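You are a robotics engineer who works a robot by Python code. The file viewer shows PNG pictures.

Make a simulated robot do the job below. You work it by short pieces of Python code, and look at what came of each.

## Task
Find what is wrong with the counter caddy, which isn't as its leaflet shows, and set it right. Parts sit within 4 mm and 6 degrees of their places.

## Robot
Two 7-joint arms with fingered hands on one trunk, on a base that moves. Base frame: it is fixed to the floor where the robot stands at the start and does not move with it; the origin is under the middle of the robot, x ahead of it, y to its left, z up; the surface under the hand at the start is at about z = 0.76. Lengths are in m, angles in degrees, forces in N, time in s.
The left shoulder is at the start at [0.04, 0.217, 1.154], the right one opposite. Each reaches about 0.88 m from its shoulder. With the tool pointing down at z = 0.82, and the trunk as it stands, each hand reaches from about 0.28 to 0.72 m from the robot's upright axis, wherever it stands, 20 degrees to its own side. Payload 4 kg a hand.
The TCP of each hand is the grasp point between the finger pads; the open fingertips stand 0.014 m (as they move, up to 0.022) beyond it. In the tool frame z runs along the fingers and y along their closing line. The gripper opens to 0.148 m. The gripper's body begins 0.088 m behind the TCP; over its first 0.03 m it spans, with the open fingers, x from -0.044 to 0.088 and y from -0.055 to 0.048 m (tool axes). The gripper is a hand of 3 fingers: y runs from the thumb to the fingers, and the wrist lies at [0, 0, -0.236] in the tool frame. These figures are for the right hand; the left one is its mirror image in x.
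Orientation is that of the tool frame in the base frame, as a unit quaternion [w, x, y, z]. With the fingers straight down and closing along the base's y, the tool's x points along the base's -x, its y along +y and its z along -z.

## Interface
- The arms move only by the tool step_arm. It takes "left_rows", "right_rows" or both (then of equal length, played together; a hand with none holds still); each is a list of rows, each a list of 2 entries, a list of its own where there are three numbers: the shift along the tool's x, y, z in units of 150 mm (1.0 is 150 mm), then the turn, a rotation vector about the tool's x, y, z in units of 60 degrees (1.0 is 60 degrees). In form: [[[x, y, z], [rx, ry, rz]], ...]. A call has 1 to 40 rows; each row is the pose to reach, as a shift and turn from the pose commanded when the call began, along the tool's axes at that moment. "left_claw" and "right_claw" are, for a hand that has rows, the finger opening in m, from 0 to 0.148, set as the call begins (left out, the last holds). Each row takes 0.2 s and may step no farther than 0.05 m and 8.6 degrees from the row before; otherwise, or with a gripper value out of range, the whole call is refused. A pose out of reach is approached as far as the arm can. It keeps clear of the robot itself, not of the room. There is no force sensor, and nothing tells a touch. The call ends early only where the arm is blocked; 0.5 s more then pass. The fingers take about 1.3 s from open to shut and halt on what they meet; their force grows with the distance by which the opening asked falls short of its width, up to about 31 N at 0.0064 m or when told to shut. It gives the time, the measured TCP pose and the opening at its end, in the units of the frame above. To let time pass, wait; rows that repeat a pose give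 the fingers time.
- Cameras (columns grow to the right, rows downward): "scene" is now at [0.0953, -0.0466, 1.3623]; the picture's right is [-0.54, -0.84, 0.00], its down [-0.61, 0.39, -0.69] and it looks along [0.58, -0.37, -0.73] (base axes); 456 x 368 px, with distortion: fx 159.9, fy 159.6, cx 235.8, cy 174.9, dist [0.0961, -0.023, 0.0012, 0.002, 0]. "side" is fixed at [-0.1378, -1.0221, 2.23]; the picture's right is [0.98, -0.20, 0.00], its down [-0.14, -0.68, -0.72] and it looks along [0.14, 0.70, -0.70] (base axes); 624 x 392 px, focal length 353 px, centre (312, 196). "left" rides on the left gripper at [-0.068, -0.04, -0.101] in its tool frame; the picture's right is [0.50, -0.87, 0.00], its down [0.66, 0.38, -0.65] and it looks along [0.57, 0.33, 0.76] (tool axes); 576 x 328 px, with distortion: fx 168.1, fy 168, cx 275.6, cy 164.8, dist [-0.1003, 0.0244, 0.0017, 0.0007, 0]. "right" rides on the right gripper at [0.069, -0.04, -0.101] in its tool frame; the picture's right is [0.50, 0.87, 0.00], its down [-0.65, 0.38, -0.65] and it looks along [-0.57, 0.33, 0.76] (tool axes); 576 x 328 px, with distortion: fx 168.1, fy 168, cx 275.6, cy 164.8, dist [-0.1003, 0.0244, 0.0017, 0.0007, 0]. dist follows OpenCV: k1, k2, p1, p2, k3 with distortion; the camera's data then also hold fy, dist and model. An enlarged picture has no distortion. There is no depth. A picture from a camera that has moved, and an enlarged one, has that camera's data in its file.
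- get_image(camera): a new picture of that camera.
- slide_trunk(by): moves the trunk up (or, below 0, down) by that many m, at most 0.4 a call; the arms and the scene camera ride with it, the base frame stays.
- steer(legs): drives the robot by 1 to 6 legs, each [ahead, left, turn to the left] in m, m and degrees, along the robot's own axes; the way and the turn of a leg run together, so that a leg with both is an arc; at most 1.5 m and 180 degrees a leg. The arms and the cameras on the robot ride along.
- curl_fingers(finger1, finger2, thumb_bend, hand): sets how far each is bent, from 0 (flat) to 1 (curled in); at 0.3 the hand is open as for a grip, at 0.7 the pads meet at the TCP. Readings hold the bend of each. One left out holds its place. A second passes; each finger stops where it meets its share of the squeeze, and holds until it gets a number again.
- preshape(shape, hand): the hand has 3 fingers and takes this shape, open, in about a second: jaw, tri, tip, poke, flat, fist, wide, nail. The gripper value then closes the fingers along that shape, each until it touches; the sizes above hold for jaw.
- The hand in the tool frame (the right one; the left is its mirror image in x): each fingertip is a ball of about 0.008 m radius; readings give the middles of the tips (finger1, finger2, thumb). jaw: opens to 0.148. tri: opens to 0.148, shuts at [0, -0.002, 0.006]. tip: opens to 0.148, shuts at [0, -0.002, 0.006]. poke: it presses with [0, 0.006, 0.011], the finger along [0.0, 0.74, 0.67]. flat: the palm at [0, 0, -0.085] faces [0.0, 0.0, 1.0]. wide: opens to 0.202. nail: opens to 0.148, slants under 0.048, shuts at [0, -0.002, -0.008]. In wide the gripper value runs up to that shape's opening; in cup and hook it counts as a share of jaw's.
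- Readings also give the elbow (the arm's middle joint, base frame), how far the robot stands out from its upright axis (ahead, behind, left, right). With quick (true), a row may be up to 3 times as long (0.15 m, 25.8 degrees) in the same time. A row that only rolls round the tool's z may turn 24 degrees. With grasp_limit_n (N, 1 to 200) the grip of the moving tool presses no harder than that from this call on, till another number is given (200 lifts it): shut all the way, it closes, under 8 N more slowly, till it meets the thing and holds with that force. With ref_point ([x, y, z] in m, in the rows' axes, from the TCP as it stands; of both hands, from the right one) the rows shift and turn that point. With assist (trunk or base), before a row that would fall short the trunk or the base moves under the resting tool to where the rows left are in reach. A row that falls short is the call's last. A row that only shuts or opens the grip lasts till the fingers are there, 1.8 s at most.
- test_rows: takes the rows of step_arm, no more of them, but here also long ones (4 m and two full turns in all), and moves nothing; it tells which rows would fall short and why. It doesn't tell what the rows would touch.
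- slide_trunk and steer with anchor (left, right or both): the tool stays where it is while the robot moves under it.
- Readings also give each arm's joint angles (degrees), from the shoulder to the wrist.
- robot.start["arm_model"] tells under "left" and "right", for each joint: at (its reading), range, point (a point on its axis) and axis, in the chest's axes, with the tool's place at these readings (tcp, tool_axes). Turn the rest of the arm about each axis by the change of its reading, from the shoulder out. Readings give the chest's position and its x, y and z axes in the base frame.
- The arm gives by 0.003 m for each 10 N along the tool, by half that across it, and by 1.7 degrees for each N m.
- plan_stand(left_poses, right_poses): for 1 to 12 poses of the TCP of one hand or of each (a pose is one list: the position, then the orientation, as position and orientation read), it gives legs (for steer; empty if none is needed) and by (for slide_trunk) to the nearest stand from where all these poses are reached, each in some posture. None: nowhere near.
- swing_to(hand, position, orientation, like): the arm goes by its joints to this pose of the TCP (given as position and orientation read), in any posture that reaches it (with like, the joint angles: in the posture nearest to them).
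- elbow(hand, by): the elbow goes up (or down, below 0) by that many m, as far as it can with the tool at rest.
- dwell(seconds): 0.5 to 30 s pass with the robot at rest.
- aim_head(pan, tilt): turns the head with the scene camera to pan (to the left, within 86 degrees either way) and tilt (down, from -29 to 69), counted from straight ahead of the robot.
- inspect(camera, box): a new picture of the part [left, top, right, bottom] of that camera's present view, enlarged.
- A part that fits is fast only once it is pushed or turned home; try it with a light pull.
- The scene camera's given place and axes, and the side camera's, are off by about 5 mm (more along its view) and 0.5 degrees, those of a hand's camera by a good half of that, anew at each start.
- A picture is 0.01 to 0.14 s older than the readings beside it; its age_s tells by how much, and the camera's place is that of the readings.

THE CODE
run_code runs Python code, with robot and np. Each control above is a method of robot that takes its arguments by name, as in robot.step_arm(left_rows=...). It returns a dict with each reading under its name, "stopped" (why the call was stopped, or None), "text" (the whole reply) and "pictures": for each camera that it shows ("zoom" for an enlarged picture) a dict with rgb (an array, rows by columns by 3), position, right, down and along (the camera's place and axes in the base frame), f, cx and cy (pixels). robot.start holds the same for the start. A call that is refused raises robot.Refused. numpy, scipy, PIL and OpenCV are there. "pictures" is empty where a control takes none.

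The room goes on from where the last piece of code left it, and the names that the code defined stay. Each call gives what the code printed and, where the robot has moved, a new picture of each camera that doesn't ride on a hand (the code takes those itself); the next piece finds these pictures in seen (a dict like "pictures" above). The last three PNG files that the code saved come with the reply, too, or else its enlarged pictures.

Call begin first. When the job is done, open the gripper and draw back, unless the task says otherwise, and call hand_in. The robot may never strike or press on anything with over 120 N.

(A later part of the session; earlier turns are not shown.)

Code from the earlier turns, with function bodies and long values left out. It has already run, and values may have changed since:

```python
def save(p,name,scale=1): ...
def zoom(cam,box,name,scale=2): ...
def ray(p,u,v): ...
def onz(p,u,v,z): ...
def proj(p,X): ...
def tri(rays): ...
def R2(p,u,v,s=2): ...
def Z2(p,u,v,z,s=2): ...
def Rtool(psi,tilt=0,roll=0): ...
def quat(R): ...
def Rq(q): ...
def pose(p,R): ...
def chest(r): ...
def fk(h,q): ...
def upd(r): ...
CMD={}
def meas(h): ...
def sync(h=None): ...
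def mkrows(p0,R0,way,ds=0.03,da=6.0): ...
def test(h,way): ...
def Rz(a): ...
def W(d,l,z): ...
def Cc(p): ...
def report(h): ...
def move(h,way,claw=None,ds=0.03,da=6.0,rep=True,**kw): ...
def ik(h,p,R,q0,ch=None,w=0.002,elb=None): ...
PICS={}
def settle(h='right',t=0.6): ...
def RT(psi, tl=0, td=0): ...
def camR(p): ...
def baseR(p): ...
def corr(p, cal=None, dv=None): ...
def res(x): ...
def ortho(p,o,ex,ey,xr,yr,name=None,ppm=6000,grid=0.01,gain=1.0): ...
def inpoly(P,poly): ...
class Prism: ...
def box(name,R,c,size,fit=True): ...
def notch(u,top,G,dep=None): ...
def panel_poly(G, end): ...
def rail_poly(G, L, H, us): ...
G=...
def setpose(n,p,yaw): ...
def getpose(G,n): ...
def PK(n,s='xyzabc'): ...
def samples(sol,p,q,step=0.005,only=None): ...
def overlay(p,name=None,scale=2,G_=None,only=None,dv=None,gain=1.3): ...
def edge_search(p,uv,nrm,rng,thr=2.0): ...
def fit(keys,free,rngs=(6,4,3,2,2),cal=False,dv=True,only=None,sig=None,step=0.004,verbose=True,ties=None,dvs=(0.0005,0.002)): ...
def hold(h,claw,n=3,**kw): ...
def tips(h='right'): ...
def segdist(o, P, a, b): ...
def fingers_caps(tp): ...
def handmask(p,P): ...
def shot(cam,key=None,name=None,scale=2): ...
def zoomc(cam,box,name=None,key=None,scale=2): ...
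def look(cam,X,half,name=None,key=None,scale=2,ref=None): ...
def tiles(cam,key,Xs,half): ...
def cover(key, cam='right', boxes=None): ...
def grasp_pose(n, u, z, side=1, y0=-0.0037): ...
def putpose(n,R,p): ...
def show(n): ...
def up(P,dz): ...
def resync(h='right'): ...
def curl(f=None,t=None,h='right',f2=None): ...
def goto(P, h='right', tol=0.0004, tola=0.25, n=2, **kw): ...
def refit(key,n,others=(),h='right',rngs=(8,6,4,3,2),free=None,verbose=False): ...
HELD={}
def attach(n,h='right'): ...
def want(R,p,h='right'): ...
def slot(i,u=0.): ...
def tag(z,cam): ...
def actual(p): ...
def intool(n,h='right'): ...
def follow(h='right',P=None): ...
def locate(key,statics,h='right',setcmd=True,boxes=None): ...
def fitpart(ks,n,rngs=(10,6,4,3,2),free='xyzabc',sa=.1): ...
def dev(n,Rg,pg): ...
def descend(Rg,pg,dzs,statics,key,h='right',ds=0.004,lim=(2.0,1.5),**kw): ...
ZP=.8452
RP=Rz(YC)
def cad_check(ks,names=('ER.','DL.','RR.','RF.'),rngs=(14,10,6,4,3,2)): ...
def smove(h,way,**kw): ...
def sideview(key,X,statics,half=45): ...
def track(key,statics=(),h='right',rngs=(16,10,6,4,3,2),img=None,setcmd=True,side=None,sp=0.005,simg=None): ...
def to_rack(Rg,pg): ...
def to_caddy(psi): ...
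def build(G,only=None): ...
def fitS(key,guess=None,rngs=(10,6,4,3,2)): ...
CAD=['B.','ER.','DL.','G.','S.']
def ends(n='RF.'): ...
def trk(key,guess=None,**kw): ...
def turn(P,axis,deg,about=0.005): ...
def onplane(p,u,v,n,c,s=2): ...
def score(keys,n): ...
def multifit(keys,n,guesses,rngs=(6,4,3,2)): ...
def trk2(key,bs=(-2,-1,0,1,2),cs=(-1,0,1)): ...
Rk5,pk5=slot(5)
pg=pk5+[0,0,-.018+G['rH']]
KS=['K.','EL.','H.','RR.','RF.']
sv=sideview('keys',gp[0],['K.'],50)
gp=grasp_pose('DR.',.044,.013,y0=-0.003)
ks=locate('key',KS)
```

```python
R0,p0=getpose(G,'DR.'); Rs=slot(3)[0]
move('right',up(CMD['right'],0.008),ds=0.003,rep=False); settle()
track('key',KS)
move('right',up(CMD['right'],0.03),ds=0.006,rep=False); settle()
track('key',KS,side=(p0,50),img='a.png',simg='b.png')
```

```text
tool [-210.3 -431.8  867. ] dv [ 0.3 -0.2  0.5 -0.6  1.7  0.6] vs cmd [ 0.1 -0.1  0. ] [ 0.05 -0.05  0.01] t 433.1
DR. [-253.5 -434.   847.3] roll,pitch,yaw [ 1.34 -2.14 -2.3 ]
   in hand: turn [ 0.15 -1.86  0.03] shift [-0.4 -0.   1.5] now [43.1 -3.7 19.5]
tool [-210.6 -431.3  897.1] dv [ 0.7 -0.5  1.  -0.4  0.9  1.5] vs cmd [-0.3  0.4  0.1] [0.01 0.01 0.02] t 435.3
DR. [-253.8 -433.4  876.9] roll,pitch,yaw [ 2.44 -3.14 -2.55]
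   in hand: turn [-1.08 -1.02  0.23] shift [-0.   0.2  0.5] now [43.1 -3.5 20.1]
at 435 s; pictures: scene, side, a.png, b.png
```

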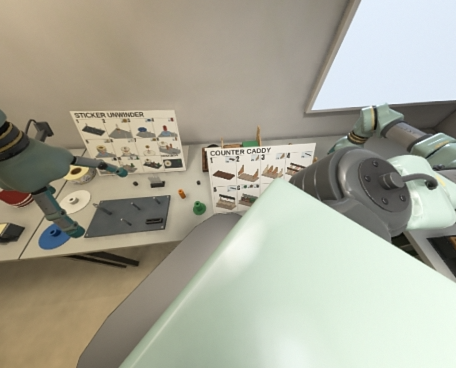

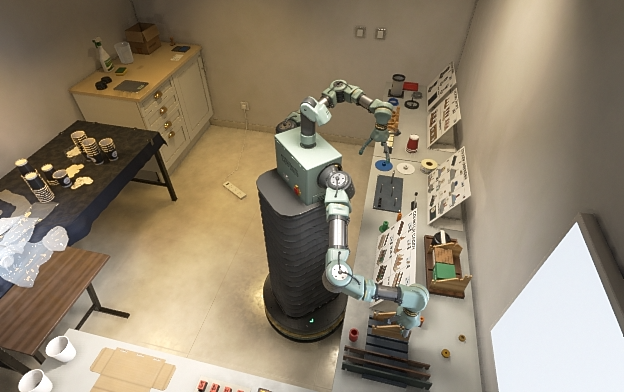

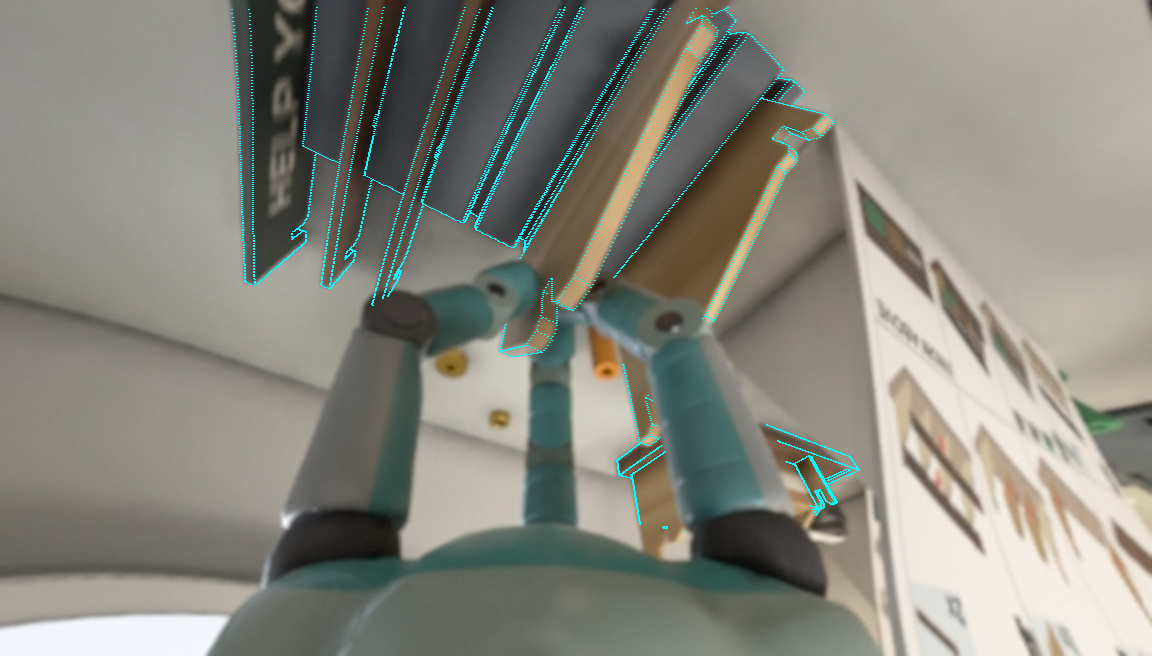

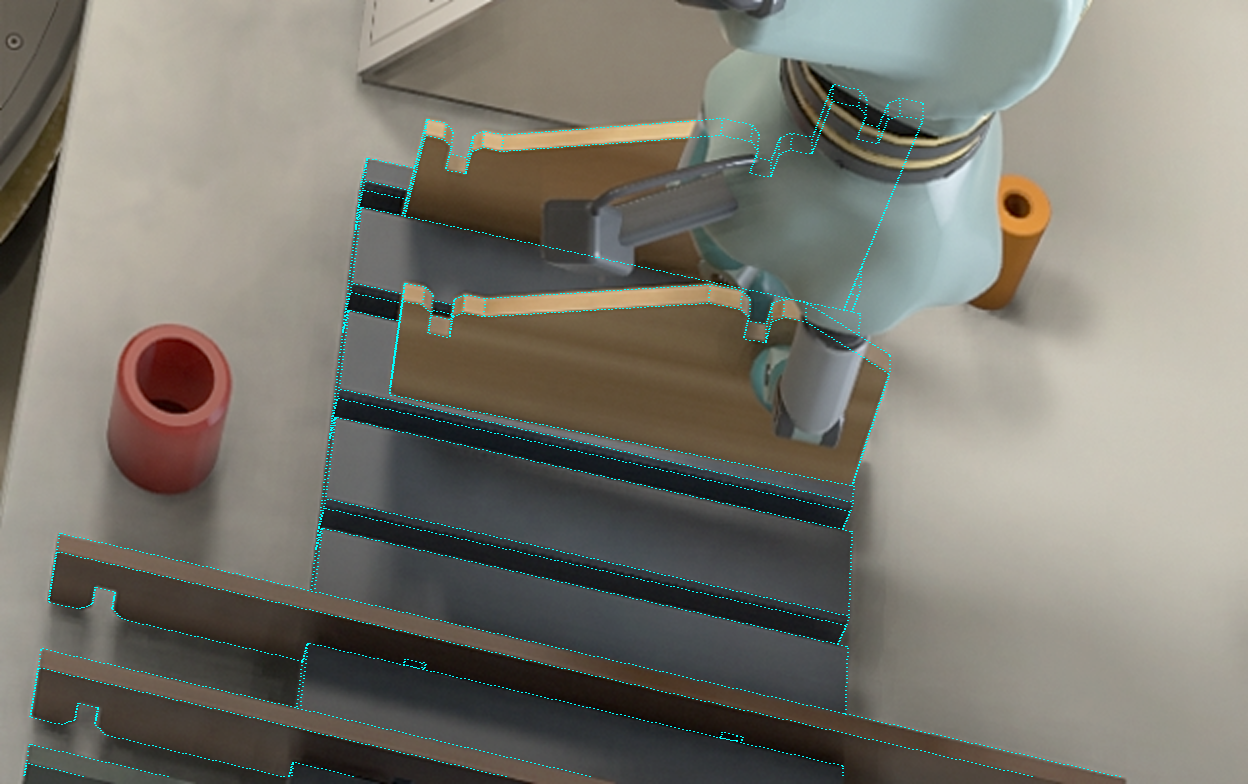

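```python
Rh=CMD['right'][1]
smove('right',[(W(-.21,-.431,1.0),Rh)],ds=0.015); settle()
track('key',KS)
print(test('right',[(W(-.17,-.42,1.13),Rh),(W(-.05,-.27,1.14),Rh),(W(.035,-.06,1.10),Rtool(-22.5))]))
```

```text
right C [-0.211  -0.4301  0.9998] err mm [-1.   0.9 -0.2] rot err [ 0.06 -0.13 -0.09] w 0.0068 q [98.4, 132.1, -97.4, 97.9, -130.4, 108.5, 65.9] elb [-0.493 -0.444  1.241] t 437.1
tool [-210.2 -430.5 1000.4] dv [ 0.4 -0.6  0.7 -1.2 -0.   1.6] vs cmd [-0.2  0.5  0.4] [-0.04 -0.13  0.02] t 437.7
DR. [-253.2 -432.5  979.9] roll,pitch,yaw [ 2.58 -3.12 -2.37]
   in hand: turn [-0.17  0.15 -0.16] shift [-0.1  0.1  0.2] now [43.  -3.4 20.2]
every row is in reach
right fingertips at the last pose, as now bent (base frame): [[0.71, -0.227, 1.093], [0.721, -0.231, 1.093], [0.708, -0.244, 1.091]]
at 438 s; pictures: scene, side, 1399_zoom.png, 1400_zoom.png, 1401_zoom.png
```

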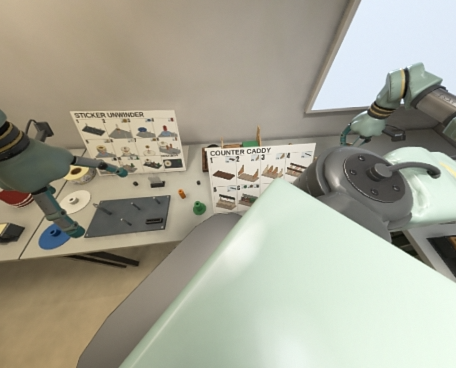

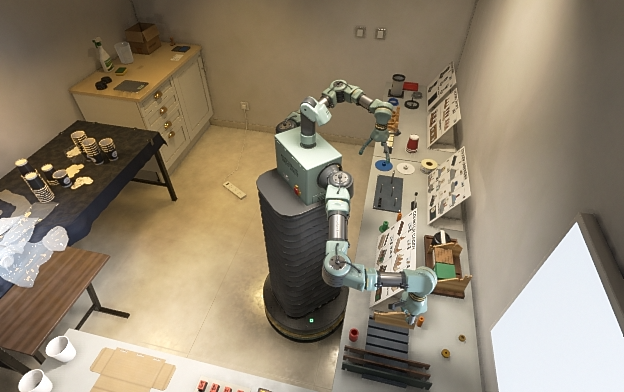

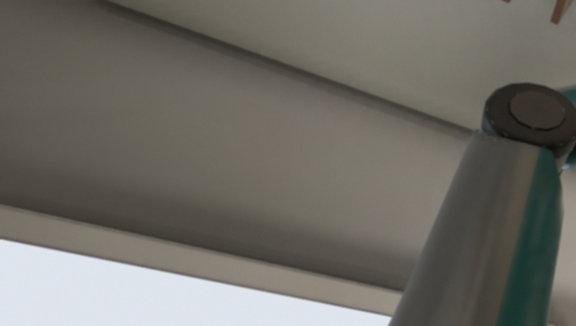

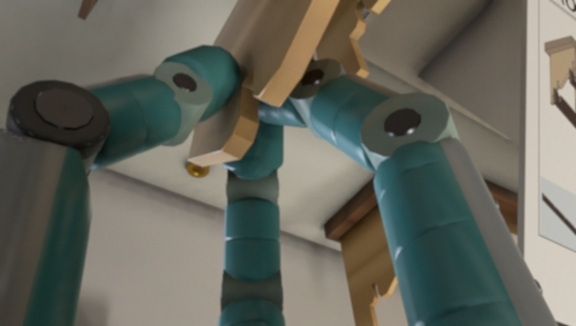

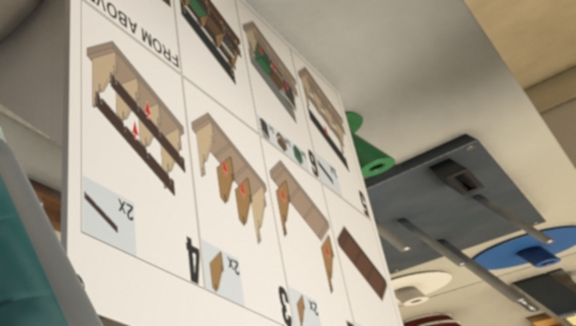

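```python
smove('right',[(W(-.19,-.43,1.14),Rh),(W(-.05,-.29,1.145),Rh),(W(.03,-.10,1.11),Rtool(-22.5))],ds=0.018)
pD=W(0,-.0505,ZP)
smove('right',want(RP,pD+[0,0,.16]),ds=0.015); settle()
track('key',CAD,side=(W(0,-.05,.93),55),img='a.png',simg='b.png'); dev('DR.',RP,pD+[0,0,.16])
for n in CAD: show(n)
```

```text
right C [ 0.0308 -0.1013  1.1064] err mm [ 0.8 -1.3 -3.6] rot err [-0.07  0.34 -0.1 ] w 0.0068 q [72.3, 71.8, -49.2, 71.2, -160.0, 143.5, 71.0] elb [-0.199 -0.242  1.254] t 444.6
right C [ 0.0445 -0.0465  1.0202] err mm [ 0.6 -0.6 -2.9] rot err [ 0.09  0.33 -0.09] w 0.0067 q [71.5, 63.6, -61.8, 62.8, -146.1, 124.6, 85.1] elb [-0.183 -0.189  1.236] t 447.2
tool [  43.2  -46.7 1020.6] dv [-0.4  0.6  0.6 -1.   0.9 -1.4] vs cmd [-0.7 -0.8 -2.6] [-0.01  0.38 -0.14] t 447.8
DR. [  -0.3  -51.3 1001.8] roll,pitch,yaw [-0.24 -1.15 -0.5 ]
   in hand: turn [ 0.23 -1.51  0.44] shift [-0.5 -0.1  1.1] now [42.4 -3.5 21.4]
   off target [-0.3 -0.8 -3.4] [-0.25 -1.15 -0.51]
B. [  0.    0.  782.8] roll,pitch,yaw [0. 0. 0.]
ER. [  -0.2 -150.2  845.1] roll,pitch,yaw [-0.26  0.34 -0.28]
DL. [ -0.7  49.3 845.5] roll,pitch,yaw [-0.09  0.45  0.08]
G. [ -14.8 -100.1  859.8] roll,pitch,yaw [0. 0. 0.]
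S. [-13.6  -0.  845.7] roll,pitch,yaw [0.   0.   0.09]
at 448 s; pictures: scene, side, a.png, b.png
```

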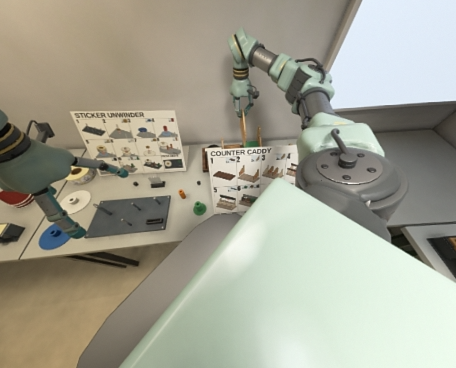

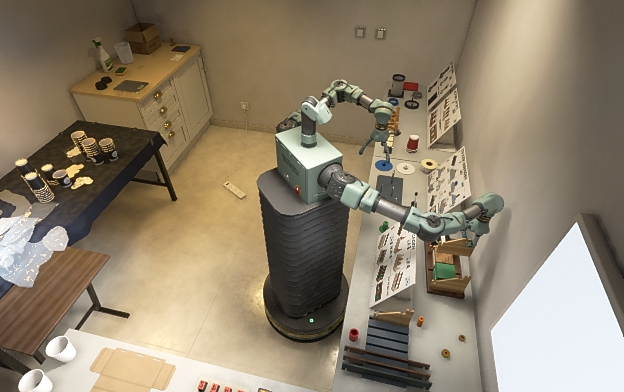

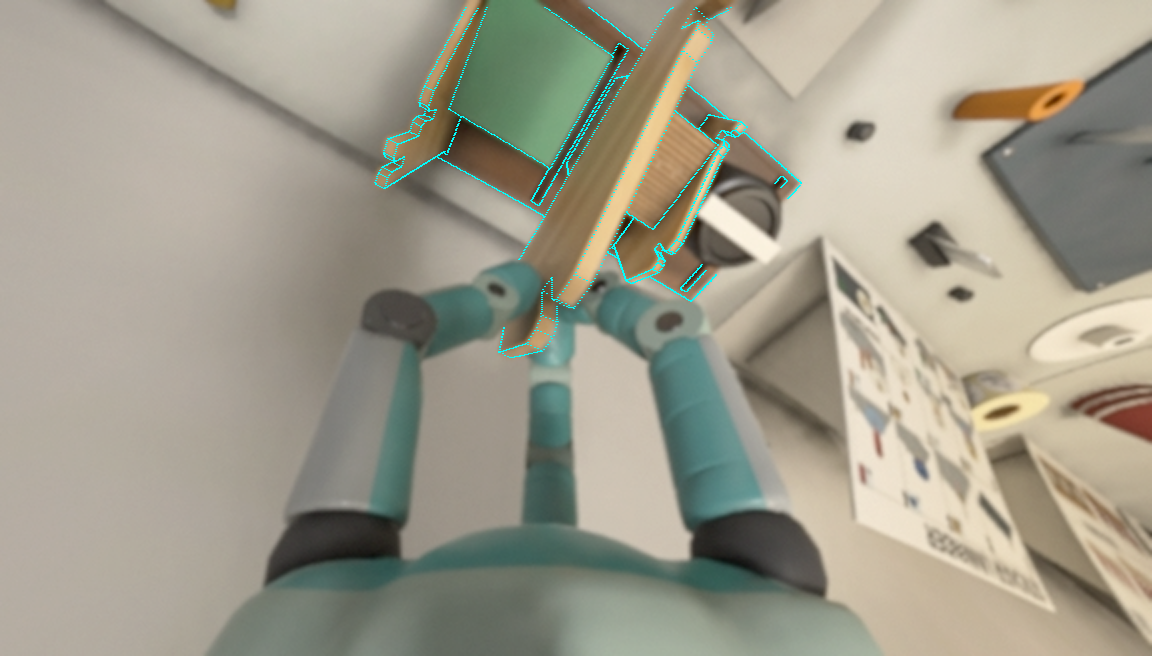

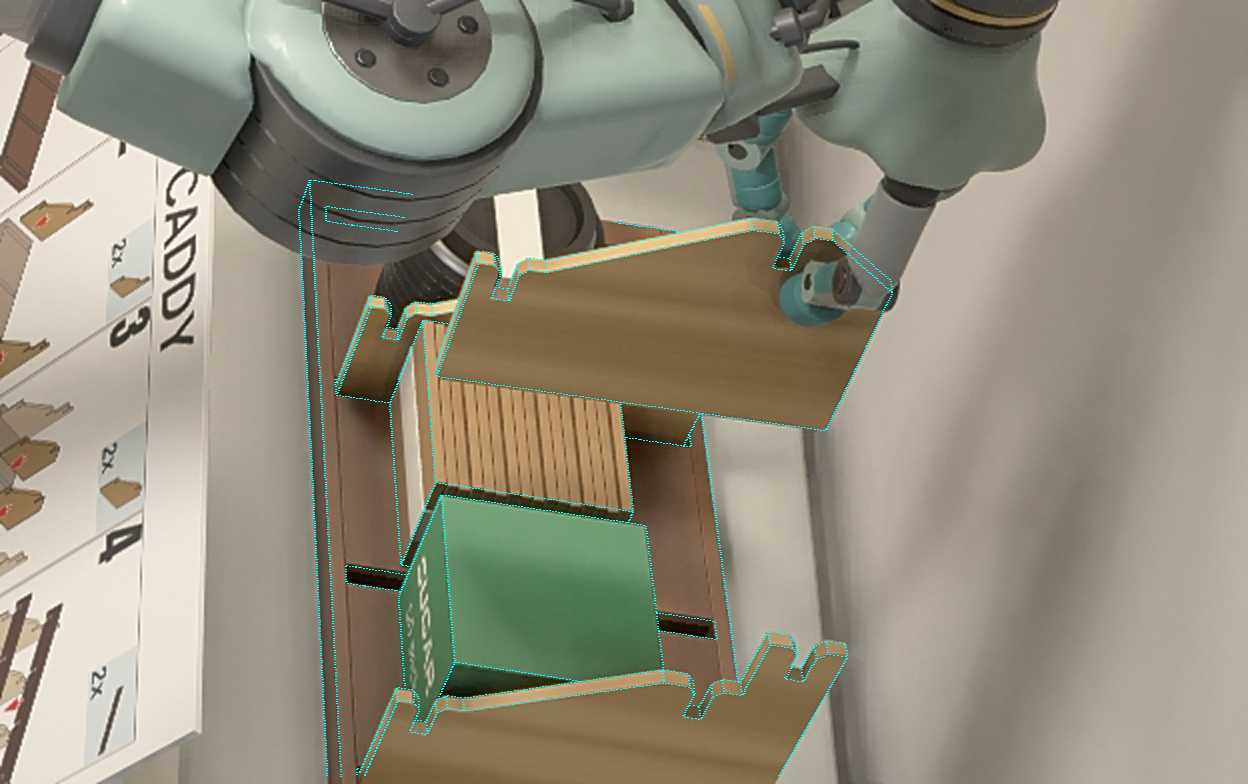

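```python
pD2=W(0,-.0512,ZP)
ok=descend(RP,pD2,[.105,.092,.078,.06],CAD,'key',side=(W(0,-.05,.87),50),lim=(2.0,1.5),sp=.002,ds=0.008,img='a.png',simg='b.png')
print(ok); report('right')
```

```text
tool [ 44.  -45.9 968.9] dv [-0.3  0.9  0.5 -2.2 -0.2 -0.4] vs cmd [0.1 0.4 0.7] [-0.22  0.06 -0.06] t 450.1
DR. [  0.1 -50.6 950.6] roll,pitch,yaw [0.06 0.06 0.07]
   in hand: turn [-0.27 -0.01 -0.15] shift [-0.1  0.2  0.4] now [42.3 -3.3 21.8]
   off target [0.1 0.6 0.4] [0.06 0.06 0.07]
tool [ 43.9 -46.3 955.3] dv [-0.3  0.8  1.1 -3.2  1.2 -0.7] vs cmd [ 0.1  0.2 -0.2] [ 0.1  -0.    0.11] t 451.5
DR. [  0.1 -51.5 937. ] roll,pitch,yaw [-0.95  0.02 -0.35]
   in hand: turn [1.01 0.06 0.54] shift [ 0.  -0.5  0. ] now [42.3 -3.7 21.8]
   off target [ 0.1 -0.3 -0.2] [-0.95  0.02 -0.35]
tool [ 43.9 -46.6 941.6] dv [-0.4  0.5  1.  -2.   0.3 -0.9] vs cmd [ 0.2 -0.6 -0.1] [ 0.08 -0.05 -0.32] t 452.8
DR. [  0.1 -51.5 922.6] roll,pitch,yaw [-0.32  0.25 -0.36]
   in hand: turn [0.39 0.31 0.06] shift [-0.  -0.   0.5] now [42.3 -3.8 22.3]
   off target [ 0.1 -0.3 -0.6] [-0.31  0.25 -0.36]
tool [ 43.7 -45.3 924.5] dv [-1.2  0.8  0.7 -2.1  1.5 -0.5] vs cmd [-0.   0.7  0. ] [-0.36 -0.08  0.15] t 454.3
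DR. [  0.  -50.4 905.6] roll,pitch,yaw [ 0.58 -0.64  0.31]
   in hand: turn [-0.91 -0.59 -0.22] shift [ 0.   0.2 -0.4] now [42.3 -3.5 21.9]
   off target [0.  0.8 0.4] [ 0.58 -0.64  0.32]
True
right C [ 0.0449 -0.0456  0.9233] err mm [ 1.2 -0.2 -1.2] rot err [ 0.11 -0.09  0.01] w 0.0067 q [58.8, 59.5, -56.2, 56.2, -140.5, 109.8, 88.3] elb [-0.189 -0.177  1.186] t 454.3
at 454 s; pictures: scene, side, a.png, b.png
```

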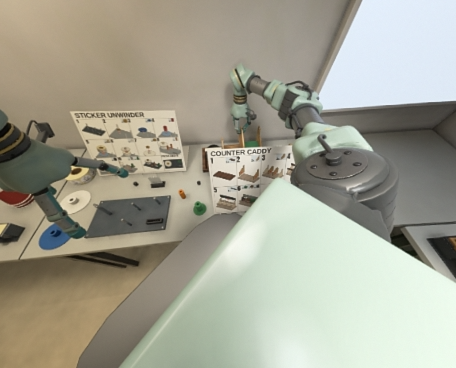

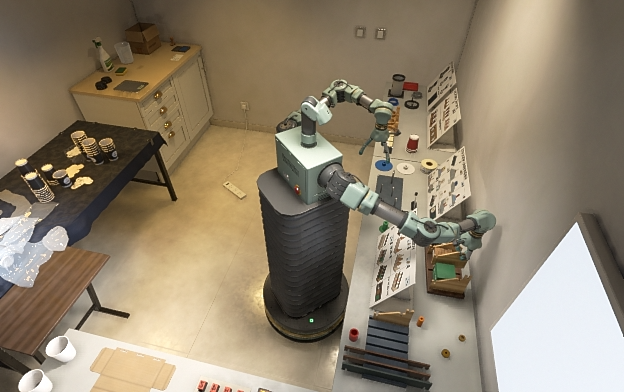

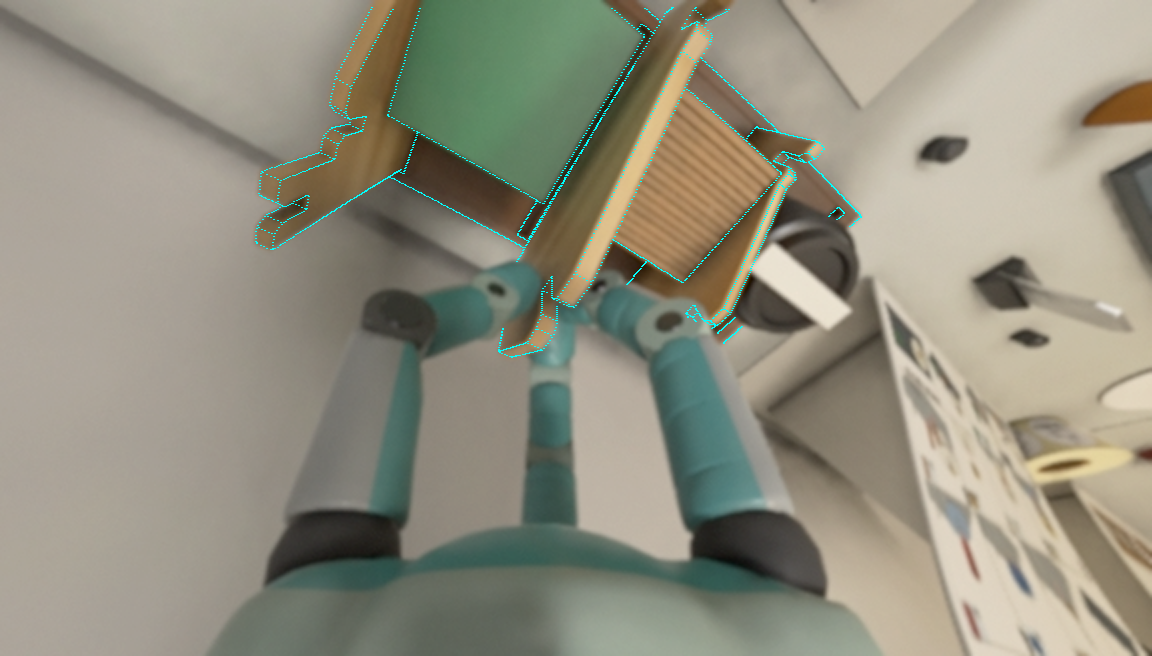

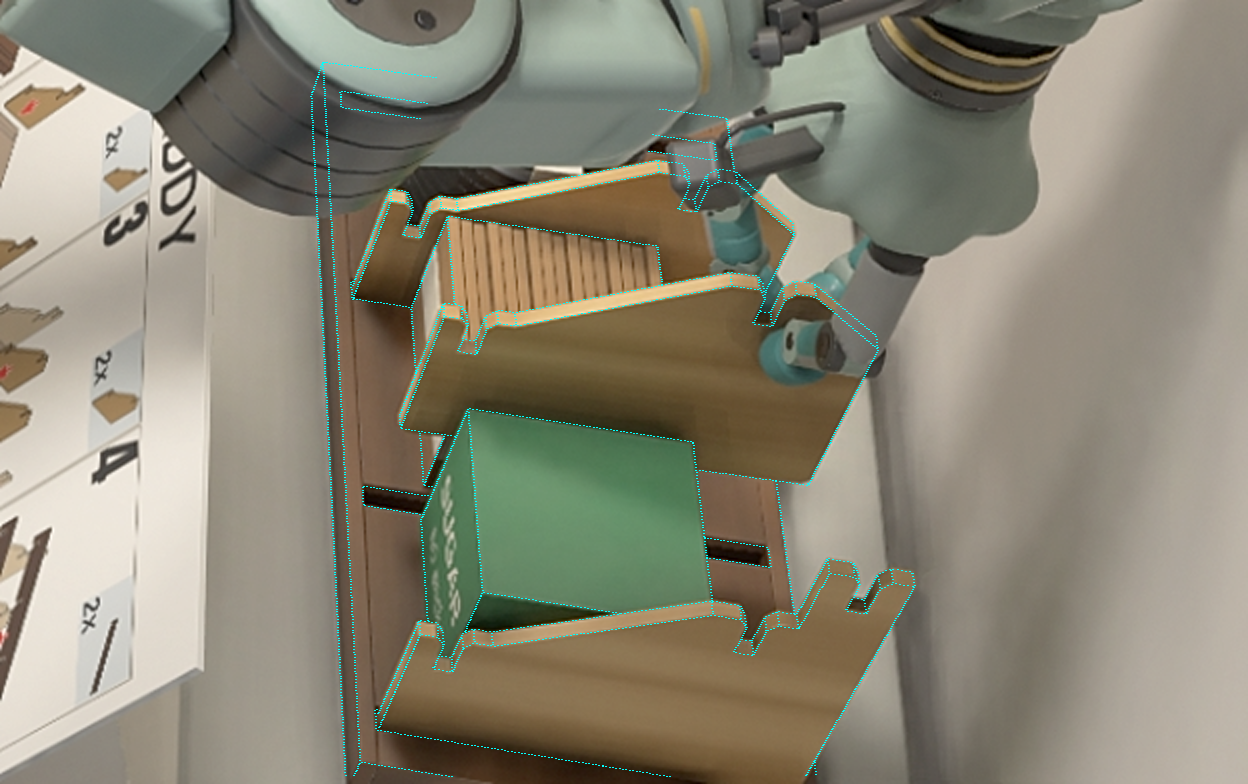

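```python
pD=W(-.0003,-.0505,ZP)
ok=descend(RP,pD,[.04,.022,.014],CAD,'key',side=(W(0,-.05,.83),42),lim=(2.0,1.5),sp=.001,ds=0.006,img='a.png',simg='b.png')
print(ok); report('right')
```

```text
tool [ 43.6 -46.1 903.9] dv [-0.8  0.9  0.6 -2.   0.9 -0.9] vs cmd [ 0.  -0.7  0.4] [0.15 0.06 0.33] t 455.9
DR. [ -0.2 -51.  885.4] roll,pitch,yaw [0.81 0.06 0.66]
   in hand: turn [-0.63 -0.02 -0.38] shift [-0.1  0.3  0.1] now [42.2 -3.2 22. ]
   off target [ 0.1 -0.5  0.2] [0.81 0.07 0.66]
tool [ 43.8 -45.9 885.4] dv [-0.5  0.1  0.8 -2.3  0.1 -1.6] vs cmd [ 0.3 -0.1 -0.2] [ 0.2  -0.18 -0.35] t 457.8
DR. [ -0.  -50.3 866.9] roll,pitch,yaw [ 0.2  -0.25 -0.35]
   in hand: turn [ 0.01 -0.08  0.01] shift [ 0. -0. -0.] now [42.3 -3.2 22. ]
   off target [ 0.3  0.2 -0.3] [ 0.2  -0.25 -0.35]
tool [ 43.5 -45.5 877.8] dv [-0.9  0.8  0.3 -0.4 -0.2 -1. ] vs cmd [-0.   0.3  0.2] [-0.11  0.42  0.13] t 459.0
DR. [ -0.5 -50.4 859.9] roll,pitch,yaw [0.06 0.07 0.05]
   in hand: turn [-0.17 -0.35  0.08] shift [ 0.1  0.  -0.1] now [42.3 -3.2 21.9]
   off target [-0.2  0.1  0.7] [0.06 0.07 0.05]
True
right C [ 0.0442 -0.0456  0.8772] err mm [ 0.7 -0.1 -0.6] rot err [ 0.01 -0.01  0.08] w 0.0067 q [56.3, 54.8, -56.3, 48.0, -140.2, 104.9, 87.4] elb [-0.187 -0.15   1.167] t 459.0
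at 459 s; pictures: scene, side, a.png, b.png
```

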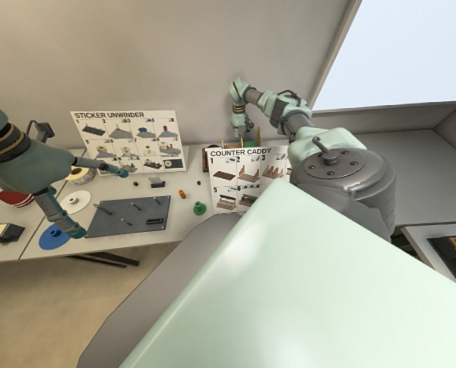

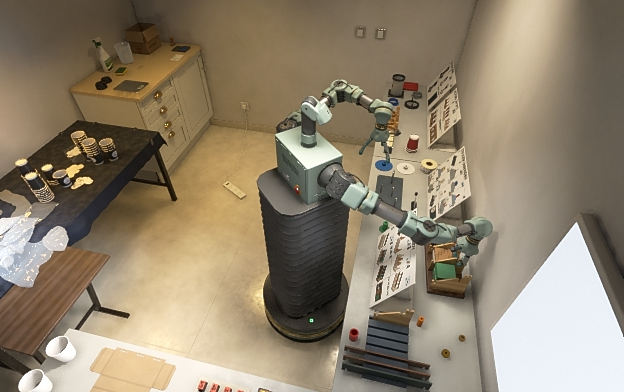

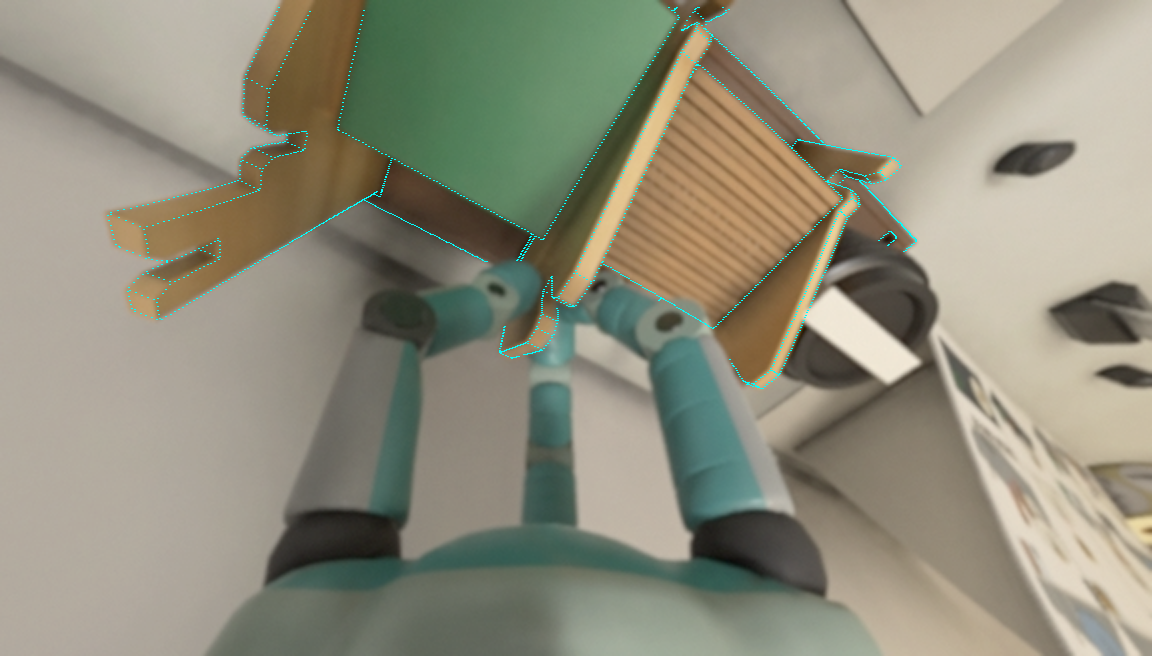

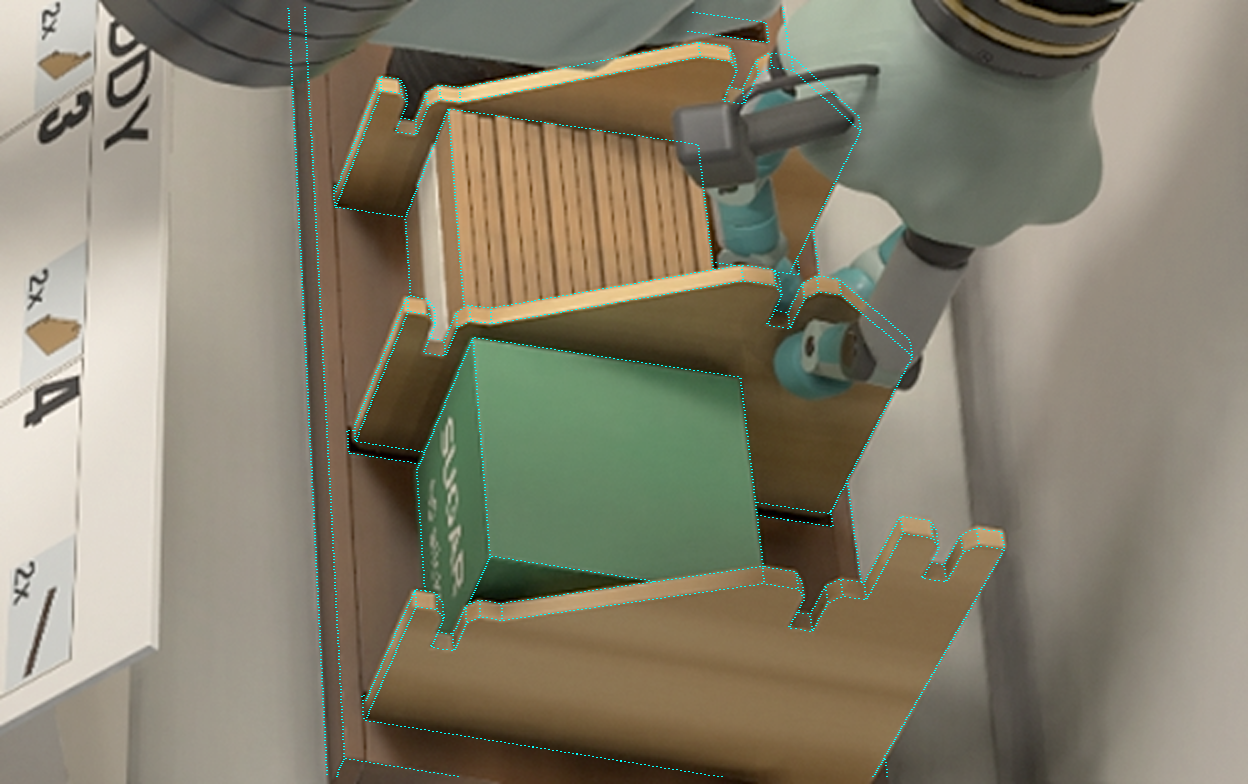

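```python
ok=descend(RP,pD,[.0075,.002],CAD,'key',side=(W(0,-.05,.83),42),lim=(1.8,1.5),sp=.001,ds=0.002,img='a.png',simg='b.png')
print(ok); report('right'); tips('right')
```

```text
tool [ 43.5 -45.8 869.9] dv [-0.9 -0.1  0.3 -1.  -0.5 -0.5] vs cmd [-0.2 -0.1 -0.8] [-0.01 -0.01  0.06] t 460.7
DR. [ -0.4 -50.6 851.9] roll,pitch,yaw [ 0.1  -0.02  0.09]
   in hand: turn [-0.11 -0.01 -0.03] shift [-0.  0. -0.] now [42.3 -3.2 21.9]
   off target [-0.1 -0.1 -0.8] [ 0.1  -0.02  0.09]
tool [ 44.5 -45.8 864.9] dv [-0.7  0.4  0.4 -0.4 -0.3 -2.2] vs cmd [ 0.8 -0.1 -0.2] [0.16 0.02 0.08] t 462.3
DR. [  0.4 -50.6 847.3] roll,pitch,yaw [ 0.06  0.19 -0.02]
   in hand: turn [0.09 0.18 0.1 ] shift [ 0.1 -0.  -0.3] now [42.4 -3.2 21.6]
   off target [ 0.7 -0.1  0.1] [ 0.06  0.19 -0.02]
True
right C [ 0.0451 -0.0462  0.8643] err mm [ 0.6 -0.4 -0.6] rot err [0.01 0.04 0.07] w 0.0067 q [55.6, 53.5, -56.0, 45.3, -139.8, 103.0, 86.8] elb [-0.19  -0.148  1.16 ] t 462.3
0.0067 [0.71, 0.71, 0.67] [[0.0042, 0.0035, 0.0047], [-0.0066, 0.0035, 0.0039], [-0.0001, -0.0122, 0.0059]]
at 462 s; pictures: scene, side, a.png, b.png
```

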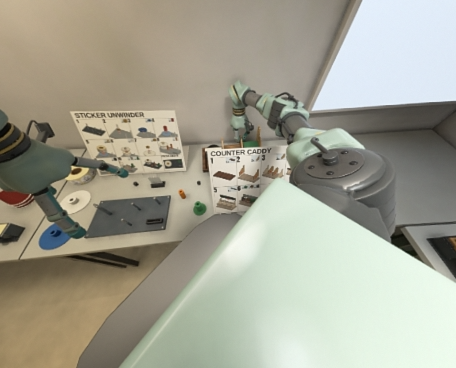

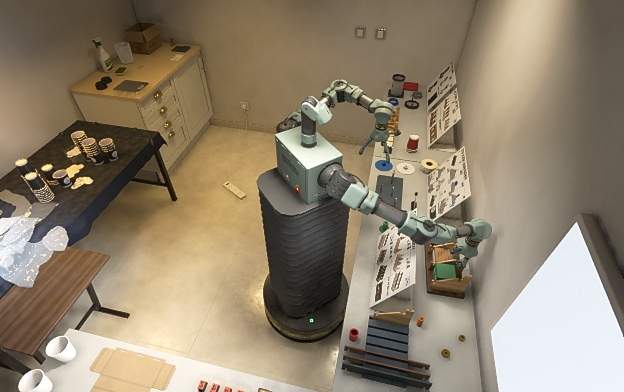

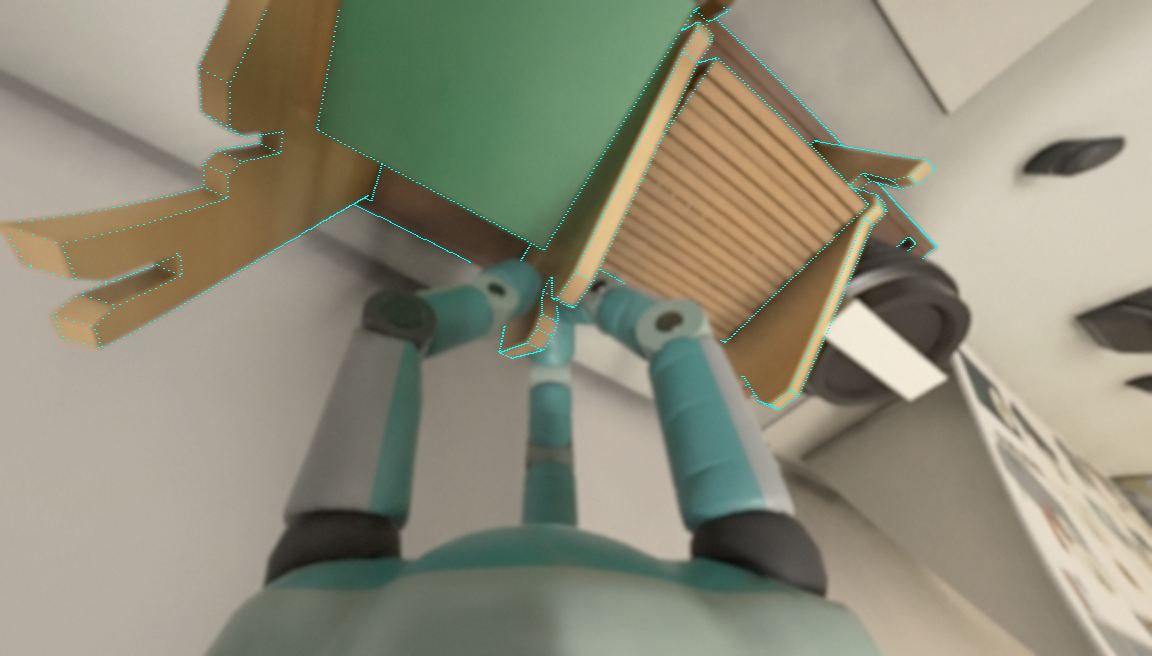

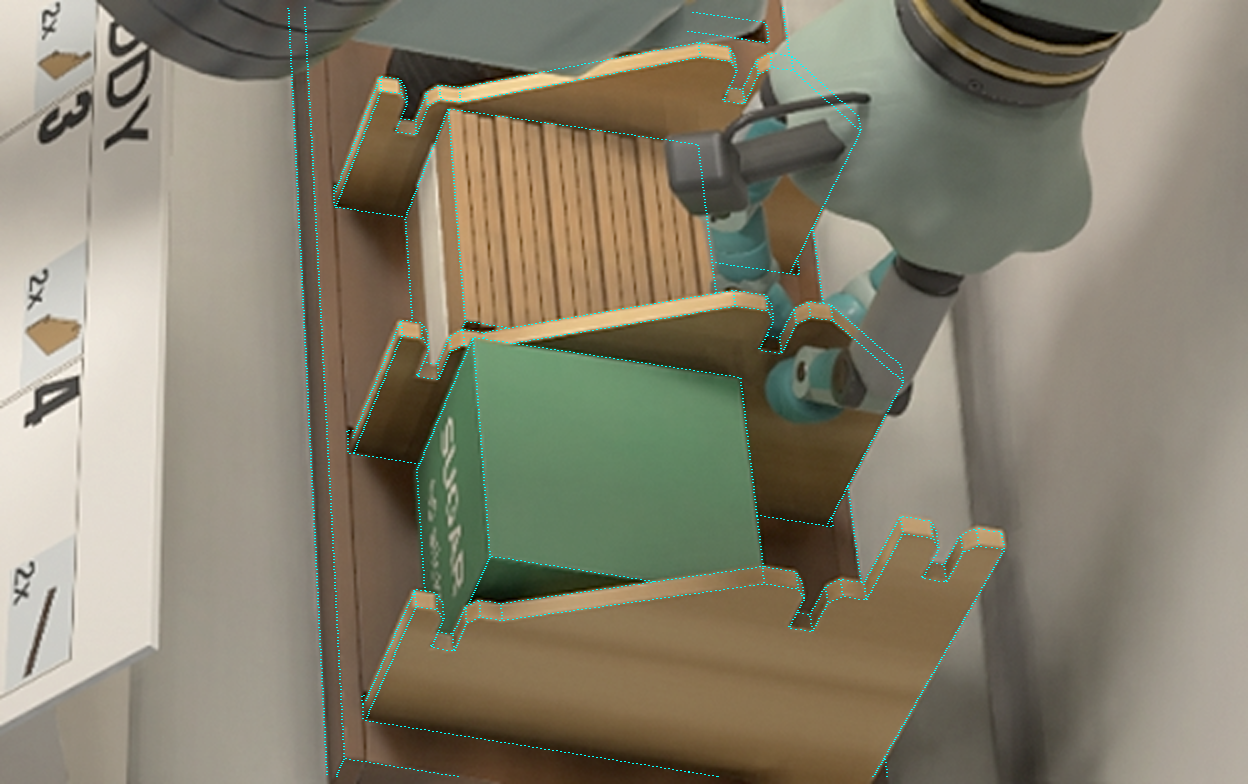

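```python
ok=descend(RP,pD,[-0.0003],CAD,'key',side=(W(0,-.05,.83),42),lim=(1.8,1.5),sp=.001,ds=0.002)
hold('right',0.022,n=3); HELD.pop('right'); settle()
ks=locate('key',CAD); fitpart(ks,'DR.',rngs=(6,4,3,2))
move('right',up(CMD['right'],0.045),ds=0.006,rep=False)
move('right',up(CMD['right'],0.08),ds=0.02); settle()
ks=locate('key',CAD); sv=sideview('keys',W(0,0,.83),CAD,48)
fitpart(ks+[sv],'DR.',rngs=(6,4,3,2))
overlay(PICS['key'],'a.png',2); overlay(PICS['keys'],'b.png',2)
```

```text
tool [ 43.6 -45.4 863.3] dv [-0.4 -0.1  0.7 -0.7 -0.5 -1.3] vs cmd [-0.1  0.3  0.6] [ 0.   -0.21 -0.02] t 463.8
DR. [ -0.5 -50.1 845.8] roll,pitch,yaw [0.1  0.24 0.01]
   in hand: turn [-0.1   0.45 -0.06] shift [ 0.1  0.  -0.4] now [42.6 -3.2 21.2]
   off target [-0.2  0.4  0.9] [0.1  0.24 0.01]
tool [ 43.5 -45.3 863.3] dv [-0.6  0.2  0.7 -2.1 -0.5 -0.9] vs cmd [-0.1  0.1  0. ] [-0.07 -0.02  0.02] t 465.9
DR. [ -0.7 -49.9 845.8] roll,pitch,yaw [ 0.06 -0.    0.  ]
right C [ 0.0437 -0.0457  0.9882] err mm [ 0.3 -0.4 -0.1] rot err [ 0.13 -0.01  0.06] w 0.0225 q [68.7, 61.8, -62.5, 59.4, -143.4, 120.2, 85.6] elb [-0.181 -0.183  1.224] t 469.4
tool [ 42.7 -45.2 988.5] dv [-1.   0.4  0.3 -2.   1.1 -2.3] vs cmd [-0.8  0.1  0.2] [-0.02  0.04 -0.  ] t 470.0
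DR. [ -0.7 -50.  845.4] roll,pitch,yaw [-0.04  0.14 -0.09]
at 470 s; pictures: scene, side, a.png, b.png
```

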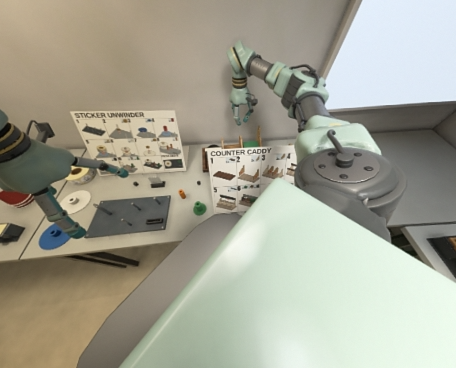

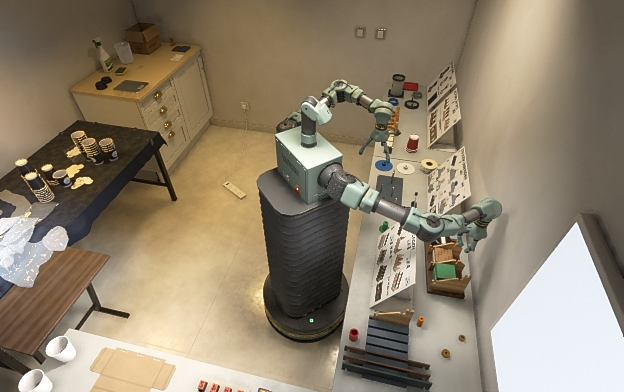

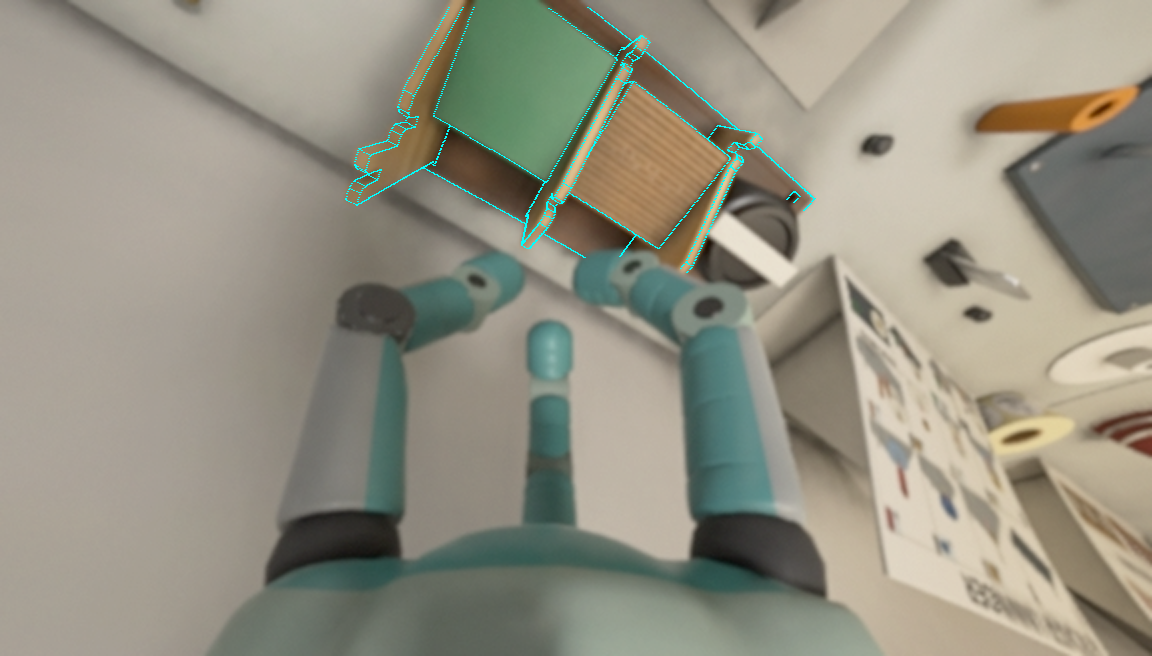

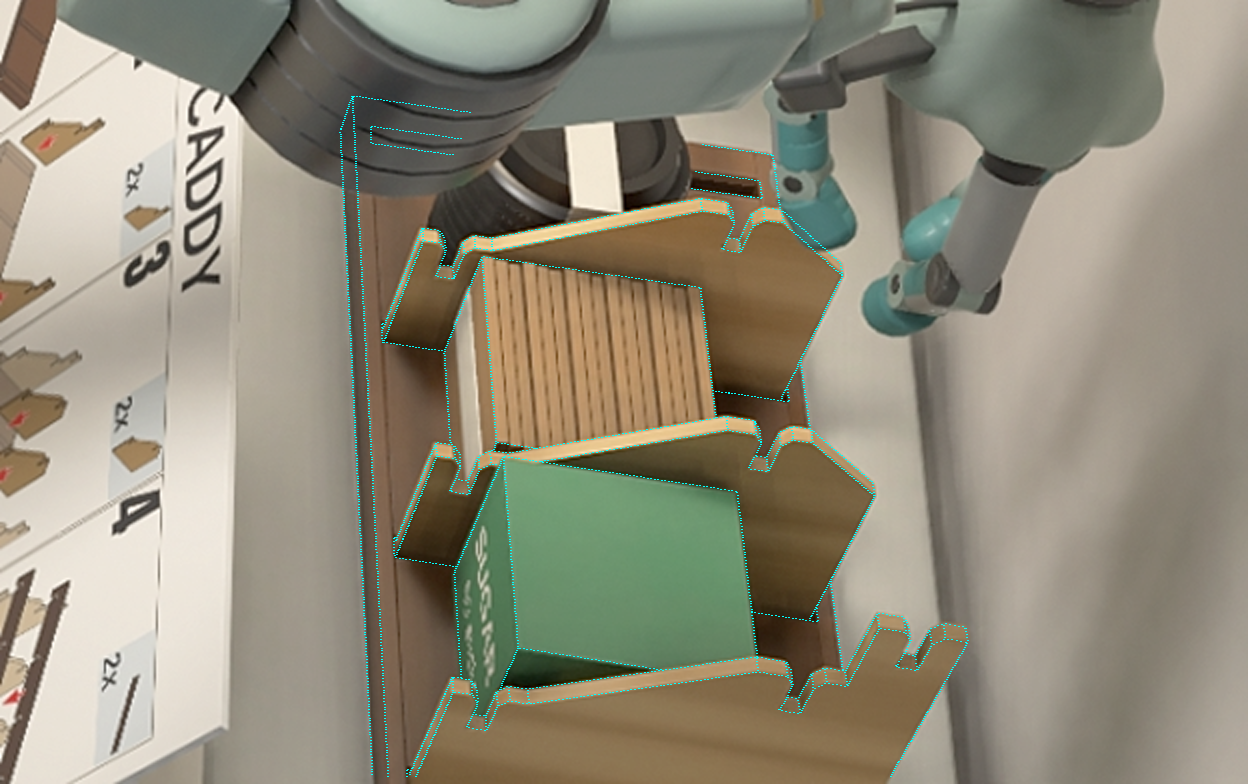

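```python
CAD=['B.','ER.','DL.','DR.','G.','S.']
Rh=CMD['right'][1]
smove('right',[(W(.03,.15,.99),Rtool(-22.5))],ds=0.02); settle()
ks=locate('key',CAD); sv=sideview('keys',W(0,0.15,.85),CAD,48)
overlay(PICS['key'],'a.png',2); overlay(PICS['keys'],'b.png',2); show('C.')
print({k:round(v,4) for k,v in G.items() if k.startswith('C.') or k.startswith('B.') or '.' not in k})
```

```text
right C [0.0307 0.1495 0.9899] err mm [ 0.7 -0.5 -0.1] rot err [-0.16  0.2   0.01] w 0.0225 q [76.7, 42.2, -69.6, 53.7, -142.4, 113.9, 104.3] elb [-0.167 -0.052  1.222] t 472.4
tool [ 31.  148.7 990.2] dv [-0.8 -0.4  0.5 -0.9  0.4 -1.8] vs cmd [ 1.  -1.3  0.2] [-0.14  0.   -0.02] t 473.0
C. [-14.7 100.  865. ] roll,pitch,yaw [0.   0.   0.03]
{'pl': np.float64(0.1485), 'h1': 0.072, 'h2': np.float64(0.0398), 'h3': np.float64(0.0749), 'h4': np.float64(0.0149), 'u1': np.float64(-0.0615), 'u2': np.float64(0.0329), 'u3': np.float64(0.0608), 's1': np.float64(-0.0487), 's2': np.float64(0.0168), 's3': np.float64(0.0459), 'nw': np.float64(0.0067), 'nd': np.float64(0.02), 'cw': 0.003, 'ch': 0.0045, 't': 0.006, 'rL': np.float64(0.3344), 'rH': 0.0395, 'rnw': np.float64(0.0065), 'rcw': 0.004, 'rch': 0.006, 'rnd': np.float64(0.0198), 'rt': 0.006, 'hL': 0.334, 'hH': 0.0605, 'ht': 0.0057, 'pitch': np.float64(0.1), 'bL': np.float64(0.3386), 'bD': np.float64(0.1649), 'bT': np.float64(0.0224), 'gw': np.float64(0.0091), 'gl': np.float64(0.1519), 'pz': 0.061, 'kL': np.float64(0.2537), 'kD': np.float64(0.1684), 'kT': np.float64(0.02), 'kp': np.float64(0.0378), 'kw': np.float64(0.0099), 'B.x': np.float64(0.7027), 'B.y': np.float64(-0.1629), 'B.z': np.float64(0.7828), 'B.a': 0.0, 'B.b': 0.0, 'B.c': np.float64(-0.3932), 'gD': np.float64(0.081), 'gL': np.float64(0.081), 'sD': np.float64(0.0796), 'sL': np.float64(0.0858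), 'C.x': np.float64(0.7275), 'C.y': np.float64(-0.0649), 'C.z': np.float64(0.865), 'C.a': 0.0, 'C.b': 0.0, 'C.c': np.float64(-0.3927)}
at 473 s; pictures: scene, side, a.png, b.png
```

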